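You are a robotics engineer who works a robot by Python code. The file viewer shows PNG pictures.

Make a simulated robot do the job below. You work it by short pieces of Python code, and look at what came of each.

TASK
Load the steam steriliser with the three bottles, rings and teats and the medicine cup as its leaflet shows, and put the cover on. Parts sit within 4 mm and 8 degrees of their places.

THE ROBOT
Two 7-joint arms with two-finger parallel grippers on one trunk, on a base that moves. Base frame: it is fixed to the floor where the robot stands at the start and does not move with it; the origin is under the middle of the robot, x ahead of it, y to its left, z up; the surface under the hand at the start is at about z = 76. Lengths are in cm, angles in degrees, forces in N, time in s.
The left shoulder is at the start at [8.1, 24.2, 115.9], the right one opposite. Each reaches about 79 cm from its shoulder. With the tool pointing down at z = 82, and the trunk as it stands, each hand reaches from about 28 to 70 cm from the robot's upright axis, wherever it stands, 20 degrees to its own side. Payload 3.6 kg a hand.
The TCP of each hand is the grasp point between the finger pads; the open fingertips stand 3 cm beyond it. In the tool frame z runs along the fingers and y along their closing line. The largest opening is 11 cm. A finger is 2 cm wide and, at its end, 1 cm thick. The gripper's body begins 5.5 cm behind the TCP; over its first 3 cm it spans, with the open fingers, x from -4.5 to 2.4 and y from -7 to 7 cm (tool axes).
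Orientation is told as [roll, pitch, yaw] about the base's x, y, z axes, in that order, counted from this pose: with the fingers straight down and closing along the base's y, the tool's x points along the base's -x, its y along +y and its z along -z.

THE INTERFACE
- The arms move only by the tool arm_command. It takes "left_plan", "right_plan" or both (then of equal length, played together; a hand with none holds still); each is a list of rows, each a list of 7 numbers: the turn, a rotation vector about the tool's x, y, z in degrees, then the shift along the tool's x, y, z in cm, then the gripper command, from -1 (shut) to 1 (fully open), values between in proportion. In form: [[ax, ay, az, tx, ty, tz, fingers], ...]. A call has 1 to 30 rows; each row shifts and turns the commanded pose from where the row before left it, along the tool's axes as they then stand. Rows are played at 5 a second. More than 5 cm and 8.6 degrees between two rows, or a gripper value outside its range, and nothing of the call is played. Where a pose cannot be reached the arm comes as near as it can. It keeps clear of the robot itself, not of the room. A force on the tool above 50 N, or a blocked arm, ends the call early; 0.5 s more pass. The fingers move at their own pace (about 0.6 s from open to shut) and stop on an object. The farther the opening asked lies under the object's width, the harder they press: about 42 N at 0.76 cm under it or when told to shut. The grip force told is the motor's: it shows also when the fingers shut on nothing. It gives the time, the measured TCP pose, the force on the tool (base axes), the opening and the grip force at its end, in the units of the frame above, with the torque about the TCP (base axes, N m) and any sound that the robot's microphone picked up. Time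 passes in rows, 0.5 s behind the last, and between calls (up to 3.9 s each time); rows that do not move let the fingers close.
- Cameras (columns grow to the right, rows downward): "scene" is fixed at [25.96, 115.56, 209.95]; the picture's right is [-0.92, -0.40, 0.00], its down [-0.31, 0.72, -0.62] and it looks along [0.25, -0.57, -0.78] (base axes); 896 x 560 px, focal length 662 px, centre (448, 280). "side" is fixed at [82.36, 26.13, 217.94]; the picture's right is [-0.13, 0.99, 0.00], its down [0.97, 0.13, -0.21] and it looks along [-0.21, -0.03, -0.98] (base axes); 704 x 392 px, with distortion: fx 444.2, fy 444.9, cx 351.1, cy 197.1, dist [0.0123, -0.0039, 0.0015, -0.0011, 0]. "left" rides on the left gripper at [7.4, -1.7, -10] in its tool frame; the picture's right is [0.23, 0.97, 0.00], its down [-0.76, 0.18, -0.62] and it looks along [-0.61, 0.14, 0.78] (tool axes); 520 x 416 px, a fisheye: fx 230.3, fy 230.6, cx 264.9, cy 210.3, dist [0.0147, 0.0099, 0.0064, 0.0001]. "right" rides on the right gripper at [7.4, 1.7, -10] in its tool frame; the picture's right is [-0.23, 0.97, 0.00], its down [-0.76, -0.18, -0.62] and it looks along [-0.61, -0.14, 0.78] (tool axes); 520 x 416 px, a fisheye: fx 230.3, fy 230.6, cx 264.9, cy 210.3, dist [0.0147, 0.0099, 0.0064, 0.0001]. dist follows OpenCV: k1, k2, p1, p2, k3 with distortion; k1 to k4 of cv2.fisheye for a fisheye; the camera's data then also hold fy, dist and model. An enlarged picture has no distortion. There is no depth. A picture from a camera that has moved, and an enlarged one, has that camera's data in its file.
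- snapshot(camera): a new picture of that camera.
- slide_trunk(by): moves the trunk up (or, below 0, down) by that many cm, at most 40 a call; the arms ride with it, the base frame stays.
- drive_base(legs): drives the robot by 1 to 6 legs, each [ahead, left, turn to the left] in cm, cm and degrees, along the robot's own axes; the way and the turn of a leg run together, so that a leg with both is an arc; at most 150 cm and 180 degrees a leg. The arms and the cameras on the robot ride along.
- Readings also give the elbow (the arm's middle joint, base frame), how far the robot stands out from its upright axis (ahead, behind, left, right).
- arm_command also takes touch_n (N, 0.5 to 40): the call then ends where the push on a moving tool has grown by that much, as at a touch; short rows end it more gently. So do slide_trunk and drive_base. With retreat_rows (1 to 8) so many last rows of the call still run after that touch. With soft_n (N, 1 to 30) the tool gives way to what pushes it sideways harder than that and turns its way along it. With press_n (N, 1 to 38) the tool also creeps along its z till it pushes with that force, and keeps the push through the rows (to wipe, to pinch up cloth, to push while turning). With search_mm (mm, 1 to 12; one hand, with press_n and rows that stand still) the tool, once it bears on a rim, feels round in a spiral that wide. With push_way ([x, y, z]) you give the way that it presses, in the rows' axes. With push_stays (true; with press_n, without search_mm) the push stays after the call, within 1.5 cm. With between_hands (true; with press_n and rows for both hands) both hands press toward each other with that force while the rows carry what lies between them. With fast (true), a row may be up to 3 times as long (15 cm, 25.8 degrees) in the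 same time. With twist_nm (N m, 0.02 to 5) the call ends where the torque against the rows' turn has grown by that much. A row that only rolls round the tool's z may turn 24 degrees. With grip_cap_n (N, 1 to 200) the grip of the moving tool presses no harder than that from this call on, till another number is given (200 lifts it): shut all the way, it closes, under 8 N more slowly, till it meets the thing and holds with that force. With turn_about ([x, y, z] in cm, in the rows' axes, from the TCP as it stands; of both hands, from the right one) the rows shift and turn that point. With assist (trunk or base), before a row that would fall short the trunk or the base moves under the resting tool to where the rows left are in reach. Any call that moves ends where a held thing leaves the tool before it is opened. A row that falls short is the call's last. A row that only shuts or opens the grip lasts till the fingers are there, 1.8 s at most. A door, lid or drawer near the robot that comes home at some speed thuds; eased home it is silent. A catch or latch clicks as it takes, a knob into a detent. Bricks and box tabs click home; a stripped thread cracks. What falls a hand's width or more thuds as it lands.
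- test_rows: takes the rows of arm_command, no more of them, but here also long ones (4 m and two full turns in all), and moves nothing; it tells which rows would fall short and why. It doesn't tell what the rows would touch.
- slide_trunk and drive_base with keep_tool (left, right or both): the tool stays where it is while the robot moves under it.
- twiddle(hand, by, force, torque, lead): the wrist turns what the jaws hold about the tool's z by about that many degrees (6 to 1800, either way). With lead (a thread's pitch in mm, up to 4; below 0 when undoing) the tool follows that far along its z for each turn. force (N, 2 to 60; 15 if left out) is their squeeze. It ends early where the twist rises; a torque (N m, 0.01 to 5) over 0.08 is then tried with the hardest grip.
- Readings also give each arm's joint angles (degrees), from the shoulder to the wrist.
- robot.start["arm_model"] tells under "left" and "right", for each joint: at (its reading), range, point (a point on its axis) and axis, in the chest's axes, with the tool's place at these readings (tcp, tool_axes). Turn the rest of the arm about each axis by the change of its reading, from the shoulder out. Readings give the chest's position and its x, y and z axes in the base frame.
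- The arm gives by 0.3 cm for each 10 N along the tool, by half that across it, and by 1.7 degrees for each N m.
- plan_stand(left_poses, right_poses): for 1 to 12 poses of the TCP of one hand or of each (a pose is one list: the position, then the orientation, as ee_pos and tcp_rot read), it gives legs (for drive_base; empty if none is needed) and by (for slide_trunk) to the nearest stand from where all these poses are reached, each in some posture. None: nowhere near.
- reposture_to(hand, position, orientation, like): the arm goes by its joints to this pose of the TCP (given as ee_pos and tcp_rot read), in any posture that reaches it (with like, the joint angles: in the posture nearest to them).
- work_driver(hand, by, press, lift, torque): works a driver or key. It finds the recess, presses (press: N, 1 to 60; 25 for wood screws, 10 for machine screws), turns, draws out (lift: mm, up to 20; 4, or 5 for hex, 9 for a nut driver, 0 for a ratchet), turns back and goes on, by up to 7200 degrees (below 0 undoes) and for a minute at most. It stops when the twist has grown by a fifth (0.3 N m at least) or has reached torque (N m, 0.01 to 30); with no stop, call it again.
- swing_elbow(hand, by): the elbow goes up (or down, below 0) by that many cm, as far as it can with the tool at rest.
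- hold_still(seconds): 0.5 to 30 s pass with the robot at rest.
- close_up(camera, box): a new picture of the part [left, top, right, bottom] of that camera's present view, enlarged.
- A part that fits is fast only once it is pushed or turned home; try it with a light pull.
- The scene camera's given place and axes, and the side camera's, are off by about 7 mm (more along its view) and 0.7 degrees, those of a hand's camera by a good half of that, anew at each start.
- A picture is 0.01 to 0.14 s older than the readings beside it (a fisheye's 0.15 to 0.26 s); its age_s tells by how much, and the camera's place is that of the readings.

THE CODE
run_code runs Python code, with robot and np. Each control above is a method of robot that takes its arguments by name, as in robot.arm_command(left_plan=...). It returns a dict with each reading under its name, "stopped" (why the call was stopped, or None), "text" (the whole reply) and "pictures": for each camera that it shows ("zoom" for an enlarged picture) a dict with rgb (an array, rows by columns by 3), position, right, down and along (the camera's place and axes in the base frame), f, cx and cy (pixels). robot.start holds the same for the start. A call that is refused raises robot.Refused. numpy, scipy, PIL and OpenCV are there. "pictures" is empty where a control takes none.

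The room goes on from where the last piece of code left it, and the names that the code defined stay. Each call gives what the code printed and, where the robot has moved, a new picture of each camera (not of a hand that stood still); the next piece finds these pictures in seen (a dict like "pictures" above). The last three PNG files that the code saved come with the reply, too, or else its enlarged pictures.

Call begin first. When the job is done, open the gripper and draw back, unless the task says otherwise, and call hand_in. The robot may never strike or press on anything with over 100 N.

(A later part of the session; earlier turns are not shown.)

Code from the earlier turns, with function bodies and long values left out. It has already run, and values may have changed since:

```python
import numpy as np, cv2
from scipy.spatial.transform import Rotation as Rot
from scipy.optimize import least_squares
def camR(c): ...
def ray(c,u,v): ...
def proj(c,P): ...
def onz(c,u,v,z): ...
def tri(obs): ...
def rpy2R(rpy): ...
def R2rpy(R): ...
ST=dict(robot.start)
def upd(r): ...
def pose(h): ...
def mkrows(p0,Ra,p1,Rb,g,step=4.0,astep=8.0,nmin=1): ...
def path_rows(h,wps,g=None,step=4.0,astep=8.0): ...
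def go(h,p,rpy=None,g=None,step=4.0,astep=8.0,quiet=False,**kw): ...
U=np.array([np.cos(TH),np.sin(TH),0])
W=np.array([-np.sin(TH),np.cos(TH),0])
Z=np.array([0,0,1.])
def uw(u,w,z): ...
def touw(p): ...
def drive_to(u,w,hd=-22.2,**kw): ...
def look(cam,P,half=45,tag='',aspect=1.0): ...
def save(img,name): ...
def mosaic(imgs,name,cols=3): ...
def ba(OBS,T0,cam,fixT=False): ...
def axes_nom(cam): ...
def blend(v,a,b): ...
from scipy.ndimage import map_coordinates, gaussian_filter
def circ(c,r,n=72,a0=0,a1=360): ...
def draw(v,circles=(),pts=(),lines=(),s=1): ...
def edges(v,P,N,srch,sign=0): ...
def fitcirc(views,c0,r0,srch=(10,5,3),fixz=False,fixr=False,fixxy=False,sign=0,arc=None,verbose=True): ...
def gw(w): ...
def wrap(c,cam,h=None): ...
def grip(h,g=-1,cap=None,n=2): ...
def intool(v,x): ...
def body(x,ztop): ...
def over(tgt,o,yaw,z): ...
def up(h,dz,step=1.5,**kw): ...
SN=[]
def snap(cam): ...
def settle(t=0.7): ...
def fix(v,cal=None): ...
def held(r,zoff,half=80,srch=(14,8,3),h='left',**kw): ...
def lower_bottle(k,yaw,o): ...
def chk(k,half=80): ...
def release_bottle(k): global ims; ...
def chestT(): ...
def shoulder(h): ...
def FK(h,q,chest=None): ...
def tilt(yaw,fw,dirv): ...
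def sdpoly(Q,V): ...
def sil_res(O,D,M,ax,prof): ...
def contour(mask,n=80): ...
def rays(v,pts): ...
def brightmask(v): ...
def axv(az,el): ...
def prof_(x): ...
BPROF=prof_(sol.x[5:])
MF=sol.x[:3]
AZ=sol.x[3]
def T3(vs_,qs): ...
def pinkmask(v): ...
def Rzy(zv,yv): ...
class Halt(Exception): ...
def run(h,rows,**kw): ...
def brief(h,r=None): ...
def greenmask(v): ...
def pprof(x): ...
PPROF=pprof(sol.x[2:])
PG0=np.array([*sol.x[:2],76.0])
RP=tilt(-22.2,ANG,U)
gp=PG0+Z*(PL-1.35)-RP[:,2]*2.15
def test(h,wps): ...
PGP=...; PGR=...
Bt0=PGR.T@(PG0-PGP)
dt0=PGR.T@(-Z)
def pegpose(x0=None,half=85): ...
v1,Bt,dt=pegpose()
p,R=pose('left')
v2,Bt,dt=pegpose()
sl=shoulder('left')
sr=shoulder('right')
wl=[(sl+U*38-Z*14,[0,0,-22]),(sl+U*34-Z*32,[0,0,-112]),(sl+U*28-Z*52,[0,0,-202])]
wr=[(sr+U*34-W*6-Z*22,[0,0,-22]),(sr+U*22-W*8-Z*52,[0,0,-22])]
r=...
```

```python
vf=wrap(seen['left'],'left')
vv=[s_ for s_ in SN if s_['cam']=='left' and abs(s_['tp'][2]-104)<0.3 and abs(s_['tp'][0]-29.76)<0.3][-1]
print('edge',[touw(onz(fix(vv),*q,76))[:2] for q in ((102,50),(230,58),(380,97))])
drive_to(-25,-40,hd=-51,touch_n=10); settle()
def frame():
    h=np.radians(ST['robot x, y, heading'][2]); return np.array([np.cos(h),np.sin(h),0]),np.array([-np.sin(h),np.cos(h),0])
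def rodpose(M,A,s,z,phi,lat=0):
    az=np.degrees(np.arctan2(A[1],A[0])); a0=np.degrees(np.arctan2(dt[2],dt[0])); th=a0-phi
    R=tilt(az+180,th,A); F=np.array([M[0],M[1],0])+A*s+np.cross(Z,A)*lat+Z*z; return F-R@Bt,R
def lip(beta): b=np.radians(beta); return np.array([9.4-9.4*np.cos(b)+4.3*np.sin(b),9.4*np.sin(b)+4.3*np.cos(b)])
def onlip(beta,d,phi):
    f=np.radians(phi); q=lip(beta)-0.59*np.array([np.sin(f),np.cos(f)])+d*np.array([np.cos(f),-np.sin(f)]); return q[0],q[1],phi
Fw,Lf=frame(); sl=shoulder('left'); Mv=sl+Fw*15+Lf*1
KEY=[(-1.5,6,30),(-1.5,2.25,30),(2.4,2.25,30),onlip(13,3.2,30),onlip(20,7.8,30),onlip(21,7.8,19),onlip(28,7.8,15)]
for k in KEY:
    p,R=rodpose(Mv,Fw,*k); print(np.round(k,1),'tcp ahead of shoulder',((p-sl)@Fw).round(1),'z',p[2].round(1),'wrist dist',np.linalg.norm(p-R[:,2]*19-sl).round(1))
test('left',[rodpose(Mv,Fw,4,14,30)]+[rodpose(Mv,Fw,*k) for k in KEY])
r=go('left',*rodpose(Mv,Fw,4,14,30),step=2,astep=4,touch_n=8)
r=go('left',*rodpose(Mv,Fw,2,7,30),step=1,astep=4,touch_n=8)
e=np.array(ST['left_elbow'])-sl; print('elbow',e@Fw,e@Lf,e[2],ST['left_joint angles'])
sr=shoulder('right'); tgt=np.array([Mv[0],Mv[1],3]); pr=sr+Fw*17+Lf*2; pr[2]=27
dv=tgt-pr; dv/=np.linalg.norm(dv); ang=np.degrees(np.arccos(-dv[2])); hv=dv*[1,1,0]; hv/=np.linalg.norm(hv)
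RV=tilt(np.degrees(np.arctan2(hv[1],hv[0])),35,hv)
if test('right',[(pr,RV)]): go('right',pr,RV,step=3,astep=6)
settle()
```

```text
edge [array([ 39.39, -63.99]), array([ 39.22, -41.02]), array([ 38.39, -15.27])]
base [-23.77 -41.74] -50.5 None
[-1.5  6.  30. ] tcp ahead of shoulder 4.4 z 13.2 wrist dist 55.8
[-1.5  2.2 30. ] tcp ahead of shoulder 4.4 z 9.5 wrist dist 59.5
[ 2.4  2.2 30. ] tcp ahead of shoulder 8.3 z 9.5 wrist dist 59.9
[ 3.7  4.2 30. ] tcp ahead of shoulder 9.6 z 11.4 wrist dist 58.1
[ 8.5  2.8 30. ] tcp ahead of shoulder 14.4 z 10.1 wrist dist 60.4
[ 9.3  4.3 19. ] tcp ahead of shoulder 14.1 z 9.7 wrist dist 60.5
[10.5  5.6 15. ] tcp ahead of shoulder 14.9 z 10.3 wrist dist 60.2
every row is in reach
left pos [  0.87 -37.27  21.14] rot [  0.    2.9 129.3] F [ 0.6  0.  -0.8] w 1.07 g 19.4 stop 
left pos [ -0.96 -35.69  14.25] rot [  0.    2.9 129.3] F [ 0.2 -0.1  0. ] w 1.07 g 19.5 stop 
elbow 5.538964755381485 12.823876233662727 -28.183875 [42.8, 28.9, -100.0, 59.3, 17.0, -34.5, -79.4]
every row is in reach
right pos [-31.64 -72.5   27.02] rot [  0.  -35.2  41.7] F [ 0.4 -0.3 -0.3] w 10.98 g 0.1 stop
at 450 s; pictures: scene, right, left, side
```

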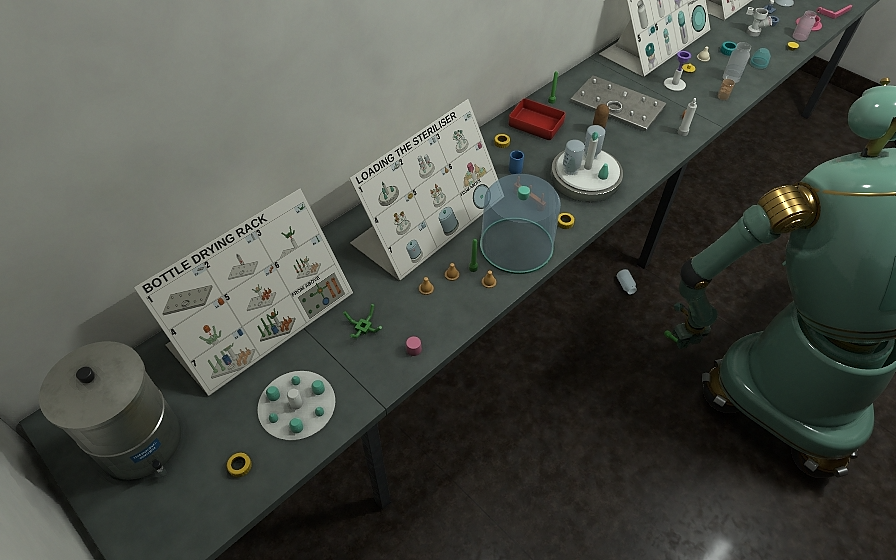

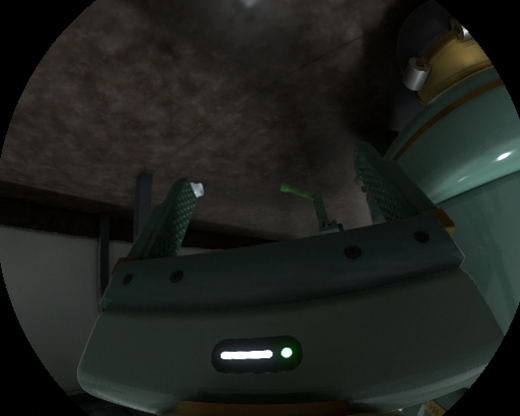

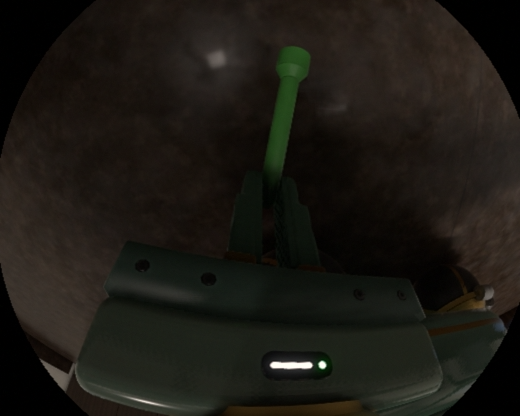

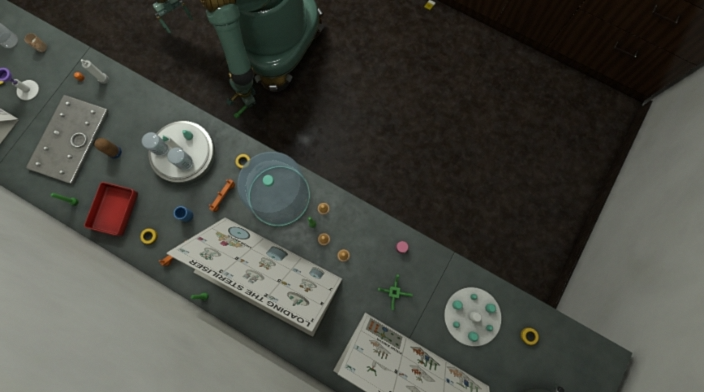

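```python
c,Rc=chestT()
pr2=c+Fw*20-Lf*38; pr2[2]=66
RV2=tilt(np.degrees(np.arctan2(Lf[1],Lf[0])),75,Lf)
if test('right',[(pr+Z*18+Fw*8-Lf*10,RV),(pr2,RV2)]):
    r=run('right',path_rows('right',[(pr+Z*18+Fw*8-Lf*10,RV),(pr2,RV2)],step=3,astep=6)); brief('right',r); settle()
    v=wrap(snap('right'),'right'); c,Rc=chestT(); sl=shoulder('left')
    im=np.ascontiguousarray(cv2.resize(v['rgb'],None,fx=2,fy=2)); im=np.clip(im*2.0,0,255).astype(np.uint8)
    for f_ in (0,5,10,15,20):
        for z_ in (60,68,72,76,82,90,100):
            P_=c+Fw*f_; P_[2]=z_; q=proj(v,P_)[0]*2; cv2.circle(im,(int(q[0]),int(q[1])),2,(255,0,0) if z_!=76 else (255,255,0),-1)
            if z_==76: cv2.putText(im,str(f_),(int(q[0]),int(q[1])-4),0,0.4,(255,255,0))
    save(im,'m.png')
```

```text
every row is in reach
right pos [-42.75 -83.73  66.02] rot [  0.3 -74.6  39.6] F [-0.6 -0.4  0.3] w 10.98 g 0.1 stop
at 455 s; pictures: scene, right, side, m.png
```

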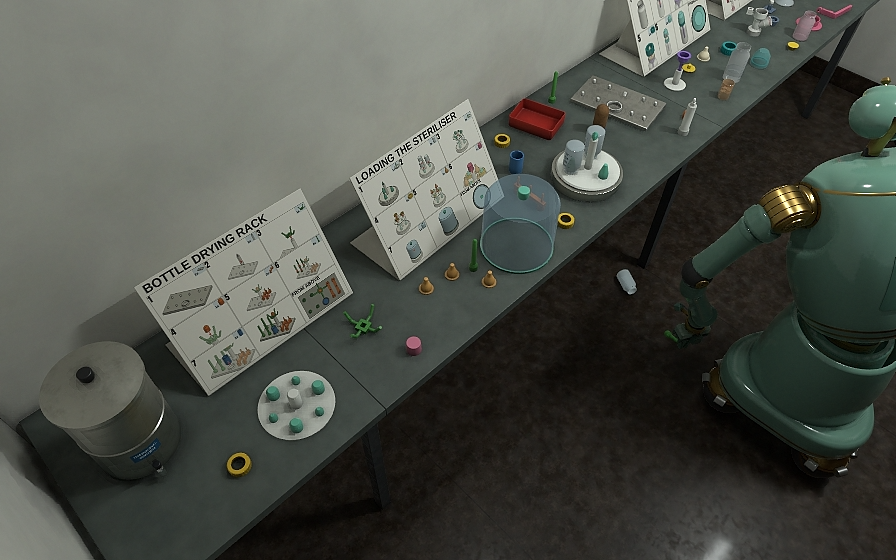

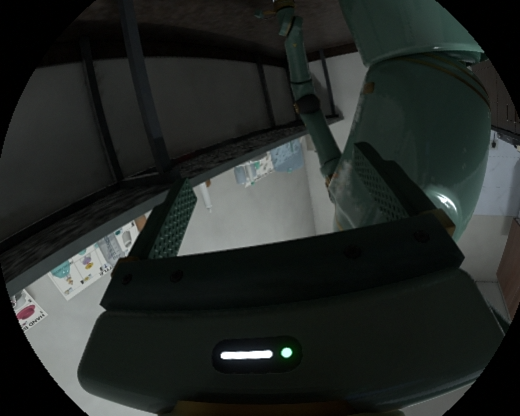

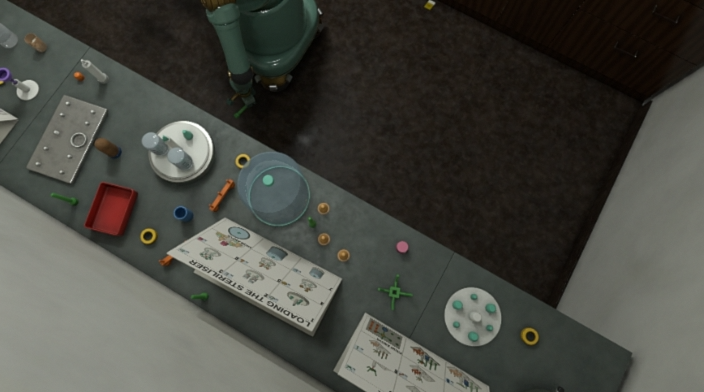

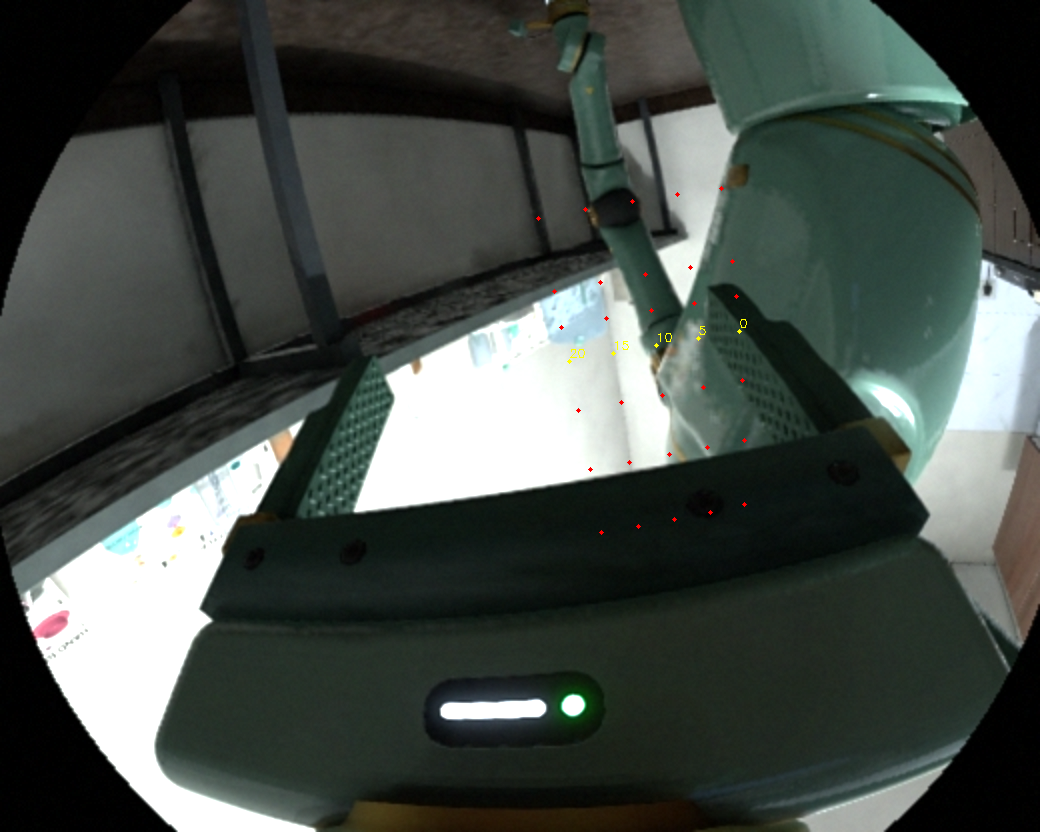

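```python
A=axv(AZ,0); MF=np.array([MF[0],MF[1],2.6])
def drive_shoulder(s,hd=-30,lat=0,**kw):
    h=np.radians(hd); f=np.array([np.cos(h),np.sin(h),0]); l=np.cross(Z,f)
    Fw,Lf=frame(); x,y,_=ST['robot x, y, heading']; off=shoulder('left')-np.array([x,y,0])
    b=touw(MF+A*s+np.cross(Z,A)*lat-f*(off@Fw)-l*(off@Lf)); r=drive_to(b[0],b[1],hd,**kw); settle()
    d=shoulder('left')-MF; print('shoulder s,lat',(d@A).round(1),(d@np.cross(Z,A)).round(1),'u,w',touw(shoulder('left')),'elbows',touw(np.array(ST['left_elbow'])),touw(np.array(ST['right_elbow']))); 
    if r['stopped']: raise Halt(r['stopped'])
Fw,Lf=frame(); sr=shoulder('right'); pr=sr+Fw*13+Lf*4; pr[2]=26
hv=Lf*np.cos(np.radians(12))+Fw*np.sin(np.radians(12)); RV=tilt(np.degrees(np.arctan2(hv[1],hv[0])),42,hv)
wr=[(pr+Z*18+Fw*8-Lf*10,RV),(pr,RV)]
if test('right',wr):
    r=run('right',path_rows('right',wr,step=3,astep=6)); brief('right',r)
    drive_shoulder(-42,touch_n=10)
    drive_shoulder(-29,touch_n=10)
```

```text
every row is in reach
right pos [-32.89 -67.85  26.02] rot [  0.2 -42.3  27.2] F [-0.6  0.3 -0.1] w 10.98 g 0.0 stop 
base [-16.88 -47.8 ] -30.4 None
shoulder s,lat -41.7 1.5 u,w [  6.68 -26.6   88.04] elbows [ 13.99 -14.99  59.95] [  1.32 -96.06  65.33]
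base [ -5.79 -55.66] -29.7 None
shoulder s,lat -28.8 0.1 u,w [ 17.29 -34.07  88.06] elbows [ 24.46 -22.66  59.63] [  12.08 -103.68   65.38]
at 466 s; pictures: scene, right, left, side
```

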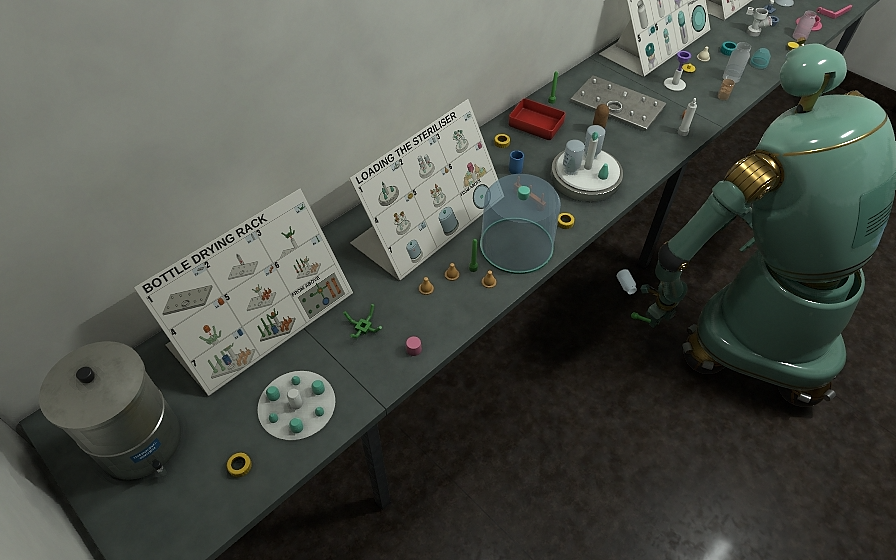

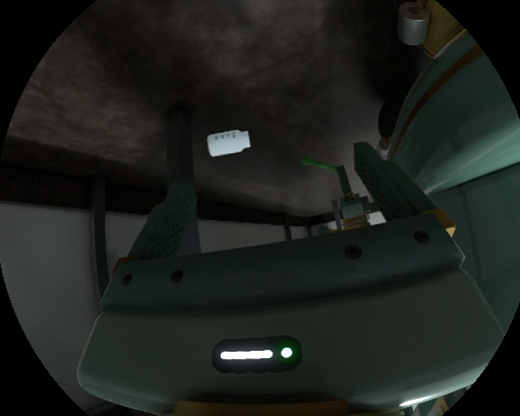

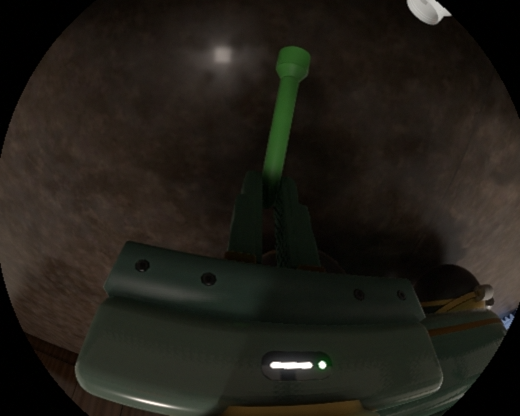

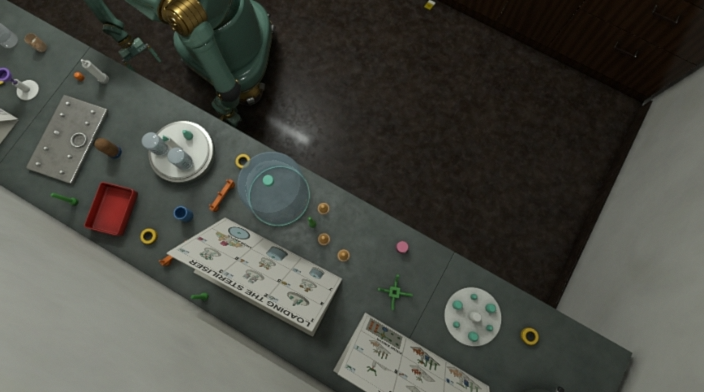

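```python
go('left',*rodpose(MF,A,-12,6.5,30),step=1,astep=3,touch_n=6)
drive_shoulder(-18.5,touch_n=6)
r=upd(robot.slide_trunk(by=-2)); print(r['stopped'],shoulder('left'),ST['trunk travel left (down, up)'])
def state(tag=''):
    settle(0.7); p,R=pose('left'); F=p+R@Bt; d=R@dt; q=F-MF
    print(tag,'F s,lat,z',(q@A).round(2),(q@np.cross(Z,A)).round(2),F[2].round(2),'phi',np.degrees(np.arcsin(-d[2])).round(1),'elbow',touw(np.array(ST['left_elbow'])),'j4',ST['left_joint angles'][3],'force',ST['left_ft_force'])
def bright(im,g=0.6): return (255*(im/255.)**g).astype(np.uint8)
def views3(c=None,hl=55,hr=42,name='m.png'):
    c=MF+A*2+Z*1 if c is None else c
    a=look('left',c,hl); b=look('right',c,hr); s_=look('scene',c,22,aspect=1.0)
    sc_=s_['rgb'][20:540,188:708]
    mosaic([bright(a['rgb']),bright(b['rgb']),bright(sc_)],name); return a,b,s_
go('left',*rodpose(MF,A,-2.0,4.0,30),step=0.6,astep=3,touch_n=4)
state(); a,b,s_=views3()
```

```text
left pos [  7.97 -44.17  13.64] rot [ -0.1   3.  128.9] F [ 0.1 -0.6 -0.6] w 1.07 g 19.5 stop 
base [  3.44 -60.45] -30.3 None
shoulder s,lat -18.5 0.1 u,w [ 26.28 -39.06  87.91] elbows [ 34.46 -30.35  59.07] [  20.45 -108.8    65.29]
None [  9.61 -46.03  87.76] [0.0, 76.3]
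left pos [ 14.2  -51.97  11.28] rot [  0.1   2.9 129.3] F [ 0.  -0.3 -0.1] w 1.06 g 21.8 stop 
 F s,lat,z -1.96 0.06 4.04 phi 30.0 elbow [ 32.25 -32.44  57.52] j4 44.6 force [0.2, -0.9, -0.6]
at 474 s; pictures: scene, right, left, side, m.png
```

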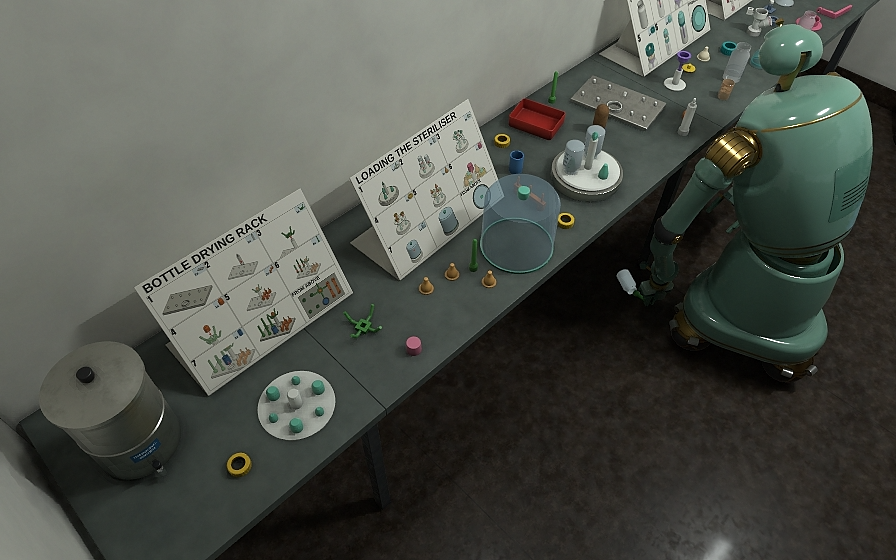

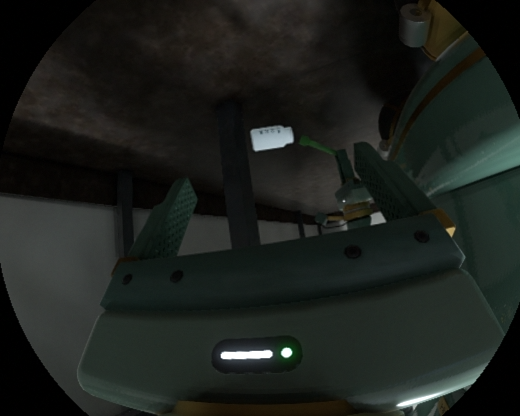

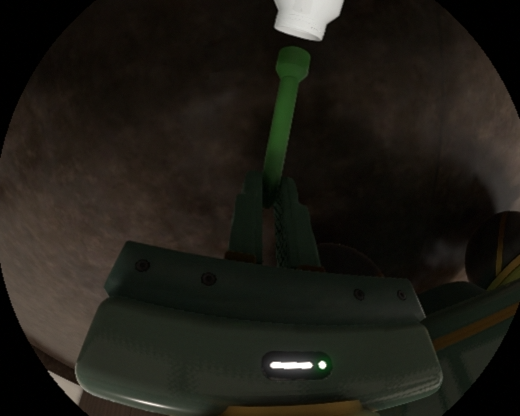

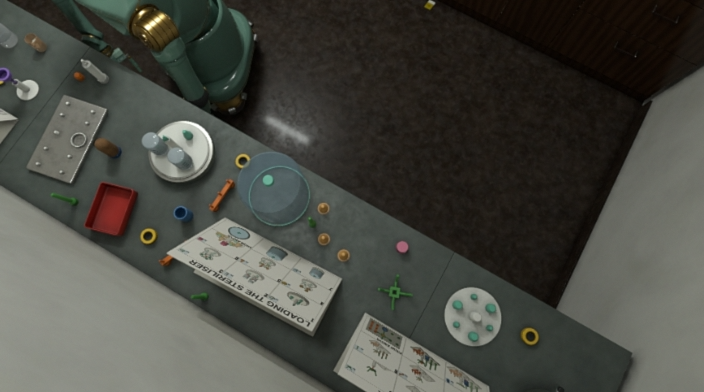

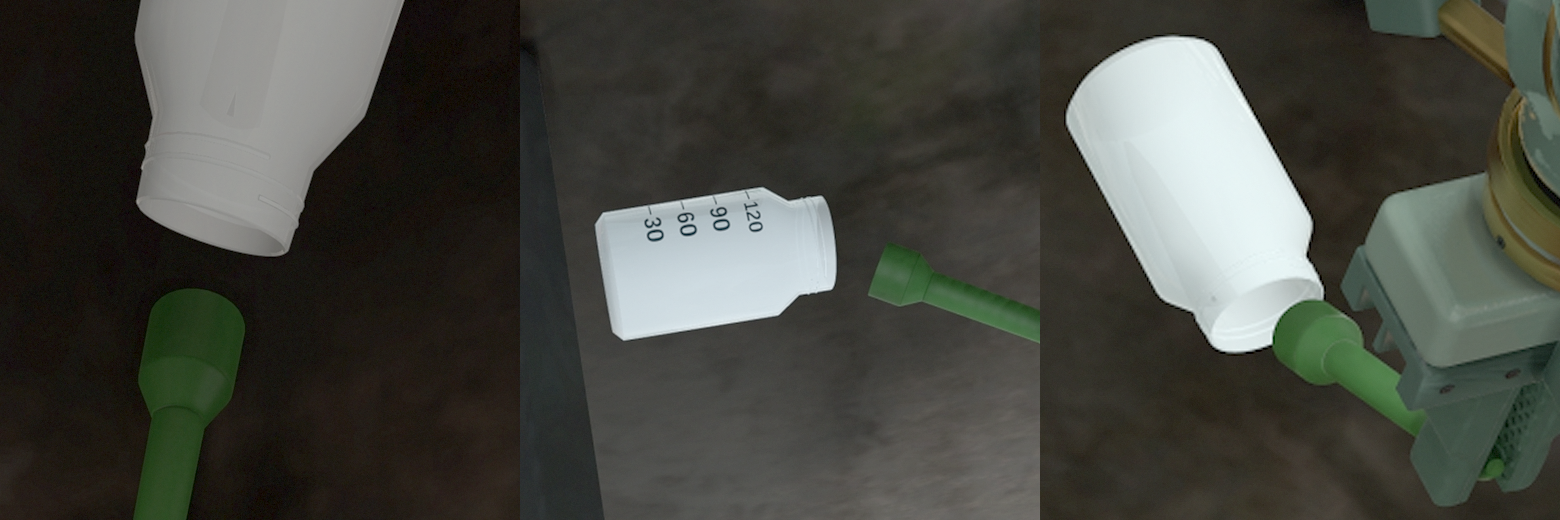

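```python
go('left',*rodpose(MF,A,-1.3,2.3,30),step=0.3,astep=3,touch_n=3)
state(); a,b,s_=views3()
def whitemask(v):
    g=gaussian_filter(v['rgb'].astype(float),(0.7,0.7,0)).min(2); t=(np.percentile(g,99)+np.percentile(g,30))/2; return g>t
def gmask2(v):
    x=gaussian_filter(v['rgb'].astype(float),(0.8,0.8,0)); return (x[...,1]>1.25*x[...,0])&(x[...,1]>1.25*x[...,2])&(x[...,1]>18)
def rotcam(c,rv):
    c=dict(c); Rr=Rot.from_rotvec(np.radians(rv[0]*np.array(c['right'])+rv[1]*np.array(c['down']))).as_matrix()
    for k in('right','down','along'): c[k]=Rr@np.array(c[k])
    c['cam']='x'; return c
def pegfix(v):
    p,R=pose('left'); F=p+R@Bt; d=R@dt; c=fix(v)
    pts=contour(gmask2(v),150); O,D=rays(v,pts); t=np.array([np.linalg.lstsq(np.stack([D[i],d],1),F-O[i],rcond=None)[0][1] for i in range(len(O))]); pts=pts[t<5.5]
    def res(x): 
        O,D=rays(rotcam(c,x),pts); return sil_res(O,D,F,-d,PPROF)
    s=least_squares(res,[0.05,0.05],loss='soft_l1',f_scale=0.05,diff_step=1e-2); print('pegfix',v['cam'],s.x,np.median(abs(s.fun)).round(3),len(pts)); return rotcam(c,s.x)
def fitbottle(cs,x0,fixel=False,verbose=True):
    OD=[]
    for c in cs:
        pts=contour(whitemask(c),120); gm=cv2.dilate(gmask2(c).astype(np.uint8),np.ones((13,13),np.uint8)); pts=pts[gm[pts[:,1].astype(int),pts[:,0].astype(int)]==0]; OD.append(rays(c,pts))
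    O=np.vstack([i for i,j in OD]); D=np.vstack([j for i,j in OD])
    s=least_squares(lambda x:sil_res(O,D,x[:3],axv(x[3],x[4]),BPROF),x0,loss='soft_l1',f_scale=0.05,x_scale=[1,1,1,10,10],diff_step=None)
    q=s.x[:3]-MF; print('mouth s,lat,z',(q@A).round(2),(q@np.cross(Z,A)).round(2),s.x[2].round(2),'az,el',s.x[3:],'err',np.median(abs(s.fun)).round(3)); return s.x
ca,cb=pegfix(a),pegfix(b)
xb=fitbottle([ca,cb],[*MF,AZ,0.1])
```

```text
left pos [ 14.57 -52.5    9.52] rot [ -0.3   3.  128.8] F [-0.3 -0.4  0.4] w 1.06 g 21.7 stop 
 F s,lat,z -1.27 0.01 2.31 phi 29.9 elbow [ 31.54 -36.69  56.76] j4 29.2 force [0.4, -1.3, -0.4]
pegfix left [ 0.42 -0.28] 0.033 187
pegfix right [-0.18 -0.47] 0.04 144
mouth s,lat,z -0.04 0.15 2.47 az,el [-51.03   0.54] err 0.029
at 477 s; pictures: scene, left, side, m.png
```

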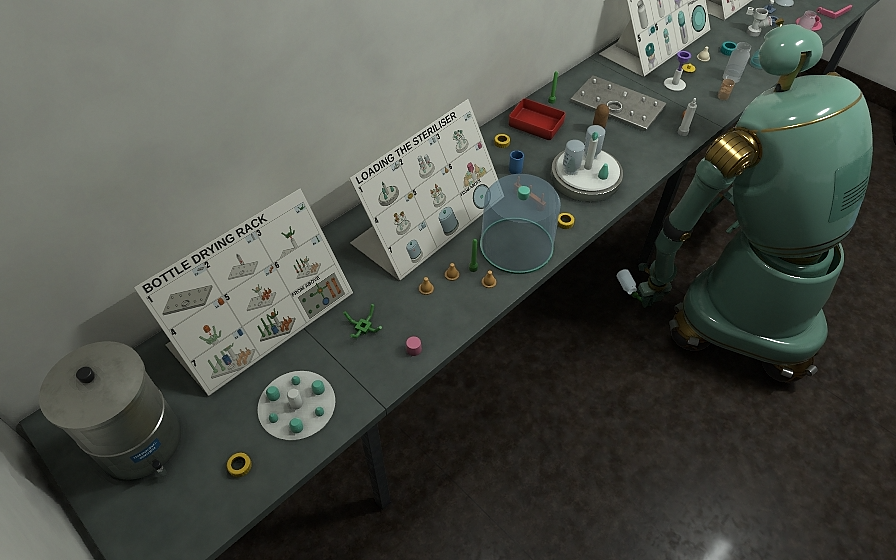

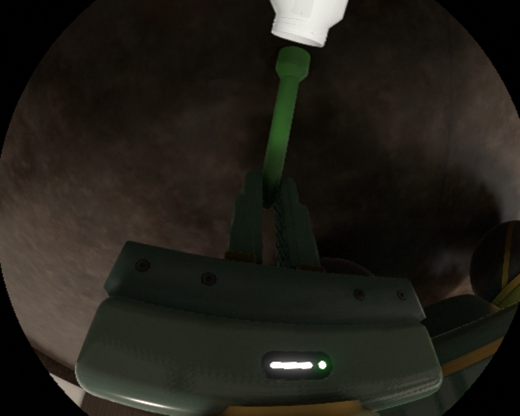

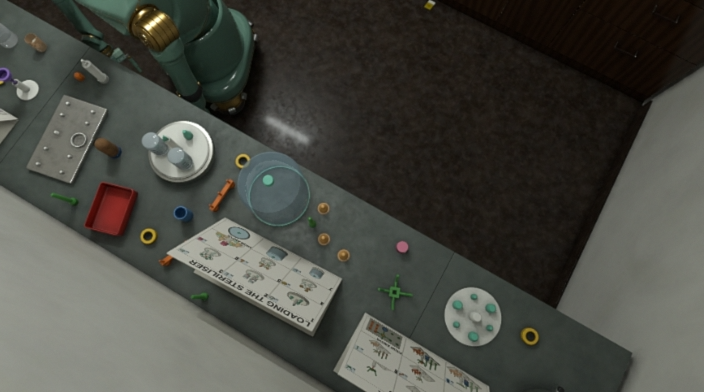

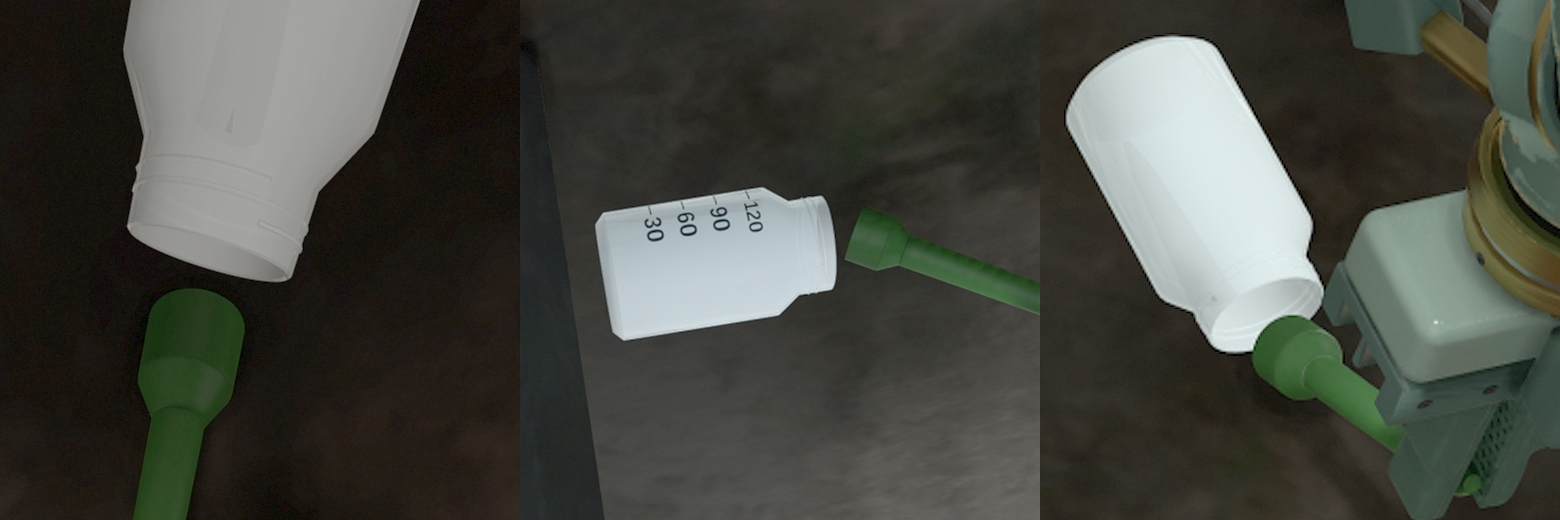

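```python
LAT=0.12
def rod(s,z,phi,step=0.2,astep=1.0,lat=None):
    r=go('left',*rodpose(MF,A,s,z,phi,LAT if lat is None else lat),step=step,astep=astep,quiet=True,touch_n=4)
    if r['stopped']: raise Halt('touch')
    state()
def obs(name='m.png',c=None,x0=None):
    global xb
    a,b,s_=views3(c,name=name)
    cb=rotcam(fix(b),[-0.18,-0.47]); xb=fitbottle([fix(a),cb],xb if x0 is None else x0); return a,b
rod(-1.0,2.13,30); rod(0.4,2.13,30); obs('m1.png')
if abs((xb[:3]-MF)@A)<0.3:
    rod(1.4,2.13,30); rod(2.3,2.13,30); obs('m2.png')
```

```text
F s,lat,z -0.93 0.12 2.18 phi 30.1 elbow [ 31.45 -37.24  57.02] j4 26.4 force [-0.5, 0.0, -0.5]
 F s,lat,z 0.35 0.07 2.05 phi 30.1 elbow [ 31.84 -38.6   56.74] j4 22.1 force [0.3, -0.7, 0.2]
mouth s,lat,z -0.06 0.26 2.42 az,el [-51.08   0.34] err 0.021
 F s,lat,z 1.24 0.13 2.08 phi 29.5 elbow [ 31.53 -39.66  56.68] j4 18.7 force [0.1, -0.3, 0.5]
 F s,lat,z 2.48 0.21 2.23 phi 30.2 elbow [ 32.11 -40.42  56.95] j4 18.1 force [0.5, -0.7, 0.1]
mouth s,lat,z 0.37 0.12 2.51 az,el [-49.18  -0.16] err 0.019
at 485 s; pictures: scene, left, side, m1.png, m2.png
```

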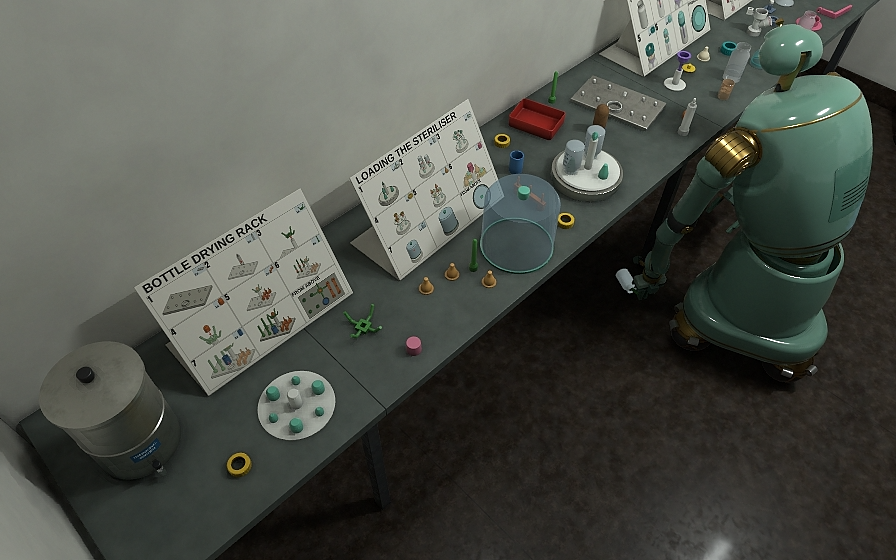

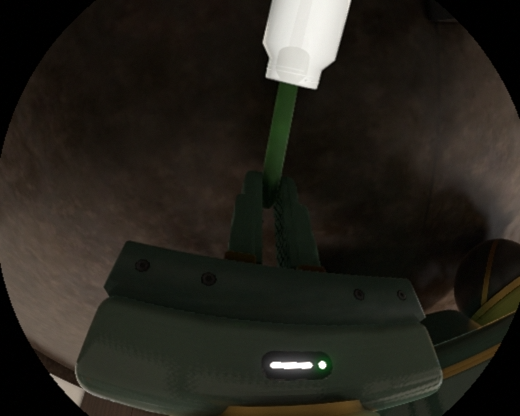

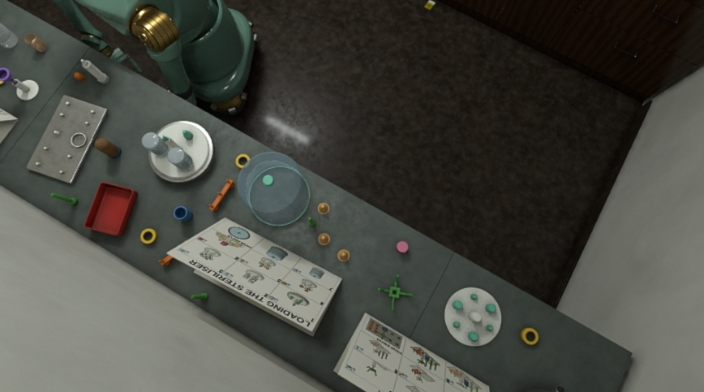

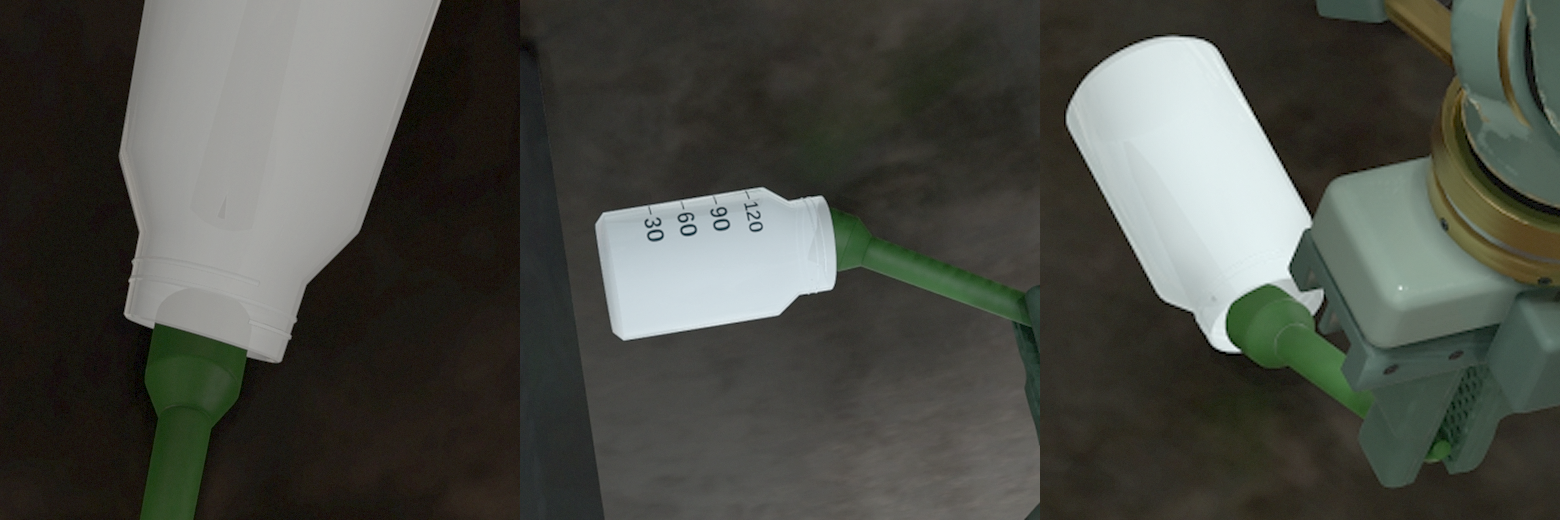

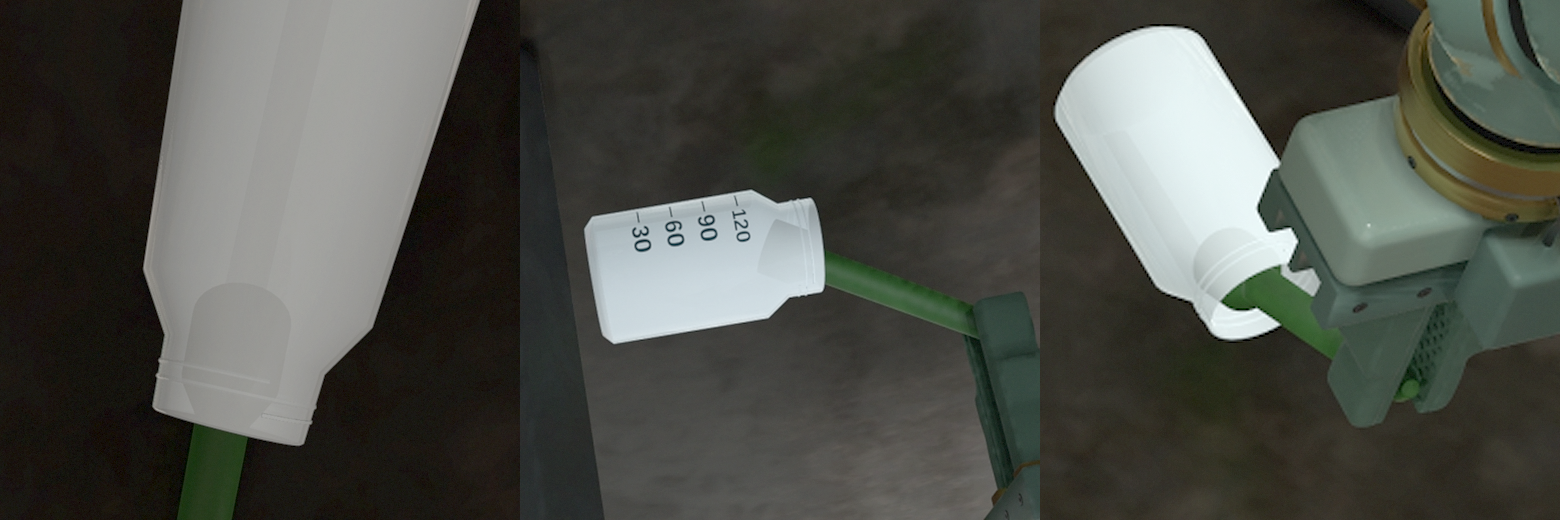

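```python
LAT=0.15
rod(3.2,3.25,30); obs('m1.png')
rod(4.3,4.3,30); obs('m2.png',c=MF+A*3+Z*3,x0=[*(MF+A*1.5+Z*2.5),-50,-16])
```

```text
F s,lat,z 3.12 0.01 3.24 phi 30.2 elbow [ 34.35 -37.48  57.21] j4 31.2 force [-0.6, 0.4, 0.0]
mouth s,lat,z 0.99 0.03 3.42 az,el [-48.61  -5.8 ] err 0.026
 F s,lat,z 4.41 0.04 4.31 phi 29.7 elbow [ 35.37 -35.71  57.68] j4 39.0 force [0.4, 1.2, -1.0]
mouth s,lat,z 1.57 0.2 4.81 az,el [-49.64 -15.  ] err 0.026
at 491 s; pictures: scene, left, side, m1.png, m2.png
```

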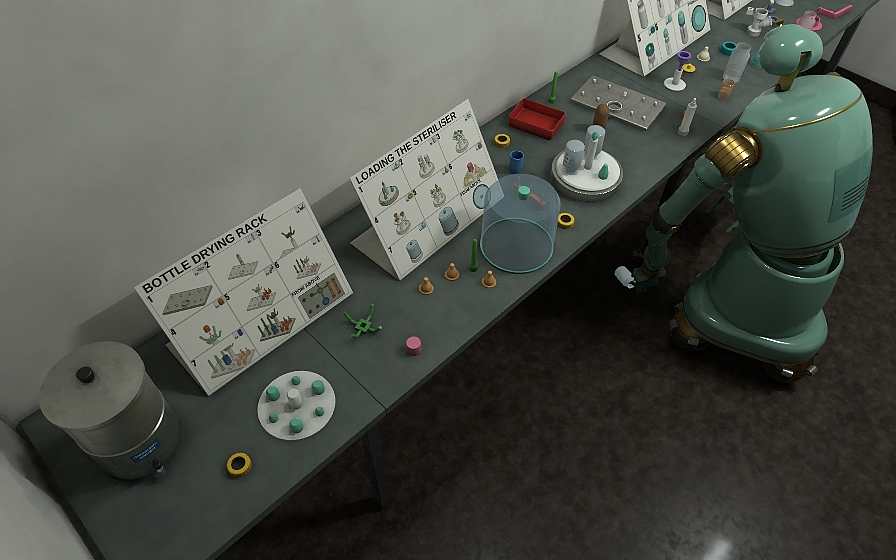

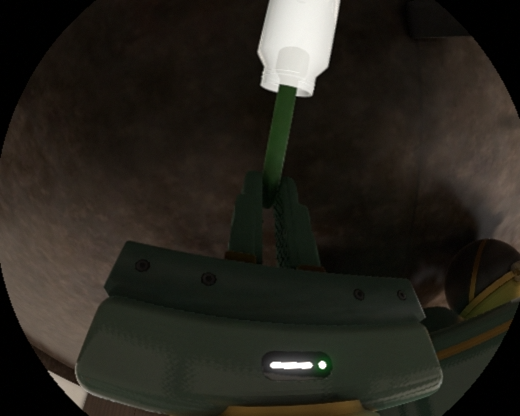

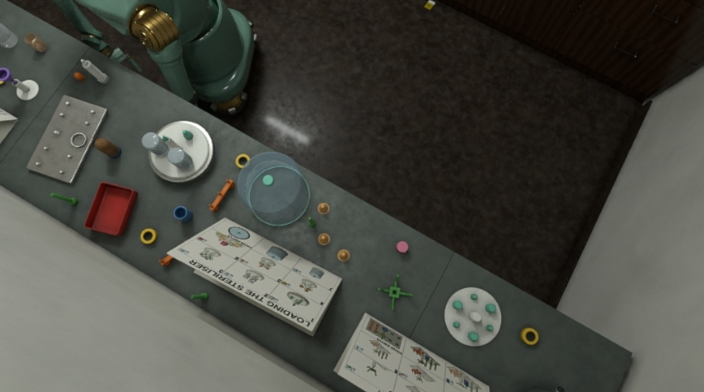

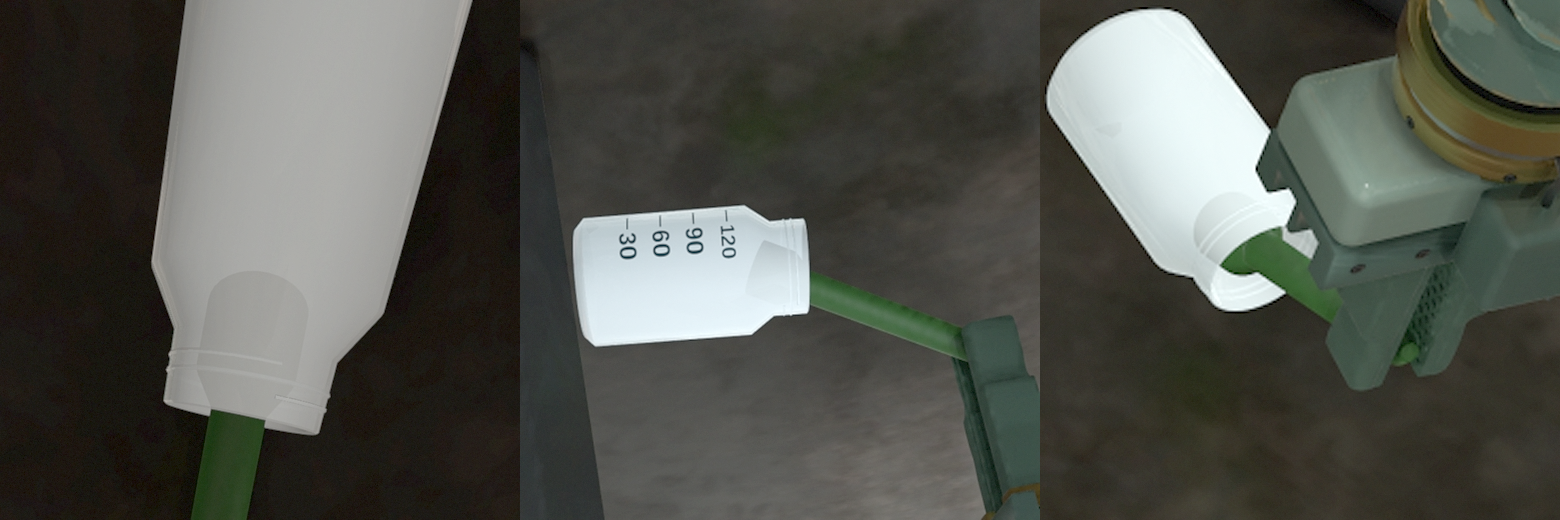

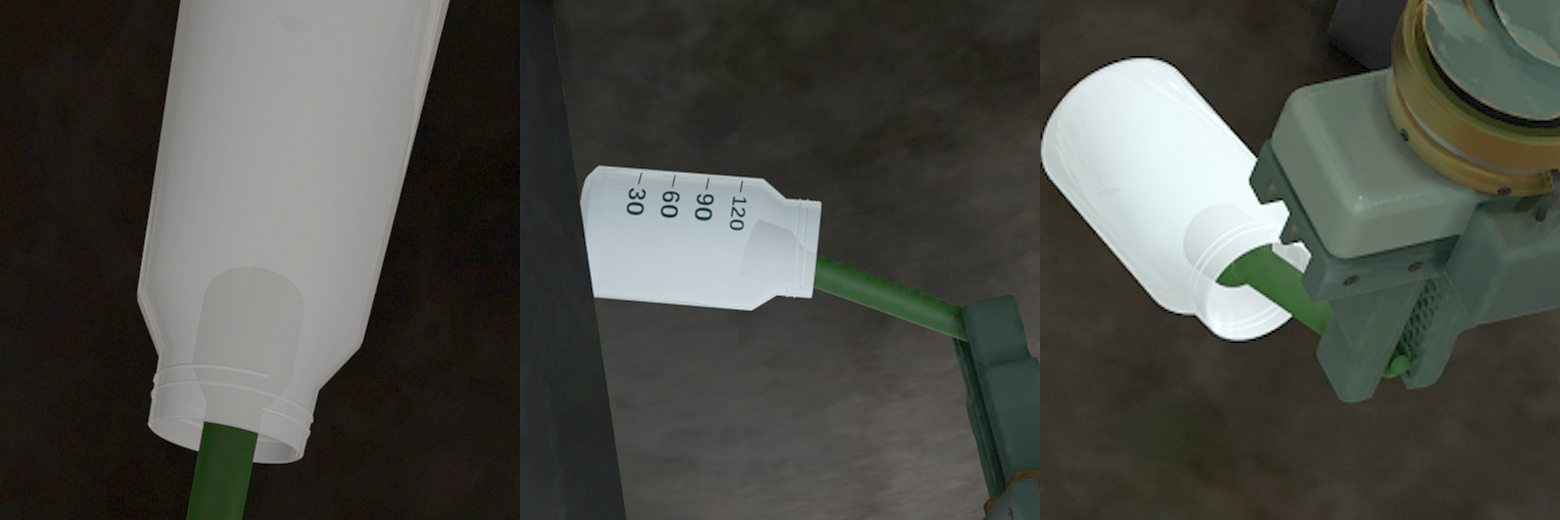

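```python
def lip(beta,piv=10.0): b=np.radians(beta); return np.array([piv-9.4*np.cos(b)+4.15*np.sin(b),9.4*np.sin(b)+4.15*np.cos(b)])
def depth():
    p,R=pose('left'); F=p+R@Bt; ax=axv(xb[3],xb[4]); bot=xb[:3]+ax*9.4; b=np.radians(-xb[4])
    print('   depth',((F-xb[:3])@ax).round(2),'pivot s',((bot-MF)@A-2.6*np.sin(b)).round(2),'low edge z',(bot[2]-2.6*np.cos(b)).round(2))
rod(*onlip(21,4.4,30)); obs('m1.png',c=MF+A*4+Z*4,x0=[*(MF+A*2+Z*3),-50,-20]); depth()
rod(*onlip(24,6.0,30)); obs('m2.png',c=MF+A*4+Z*4); depth()
```

```text
F s,lat,z 6.26 0.28 4.52 phi 29.9 elbow [ 36.36 -36.96  58.32] j4 37.4 force [0.3, 0.5, -0.8]
mouth s,lat,z 2.22 0.65 5.69 az,el [-52.09 -21.77] err 0.025
   depth 4.2 pivot s 9.98 low edge z -0.21
 F s,lat,z 8.02 0.04 4.08 phi 29.8 elbow [ 35.74 -39.21  57.98] j4 28.3 force [0.1, -0.4, 0.5]
mouth s,lat,z 2.52 0.33 6.06 az,el [-50.14 -24.65] err 0.033
   depth 5.82 pivot s 9.97 low edge z -0.22
at 497 s; pictures: scene, left, side, m1.png, m2.png
```

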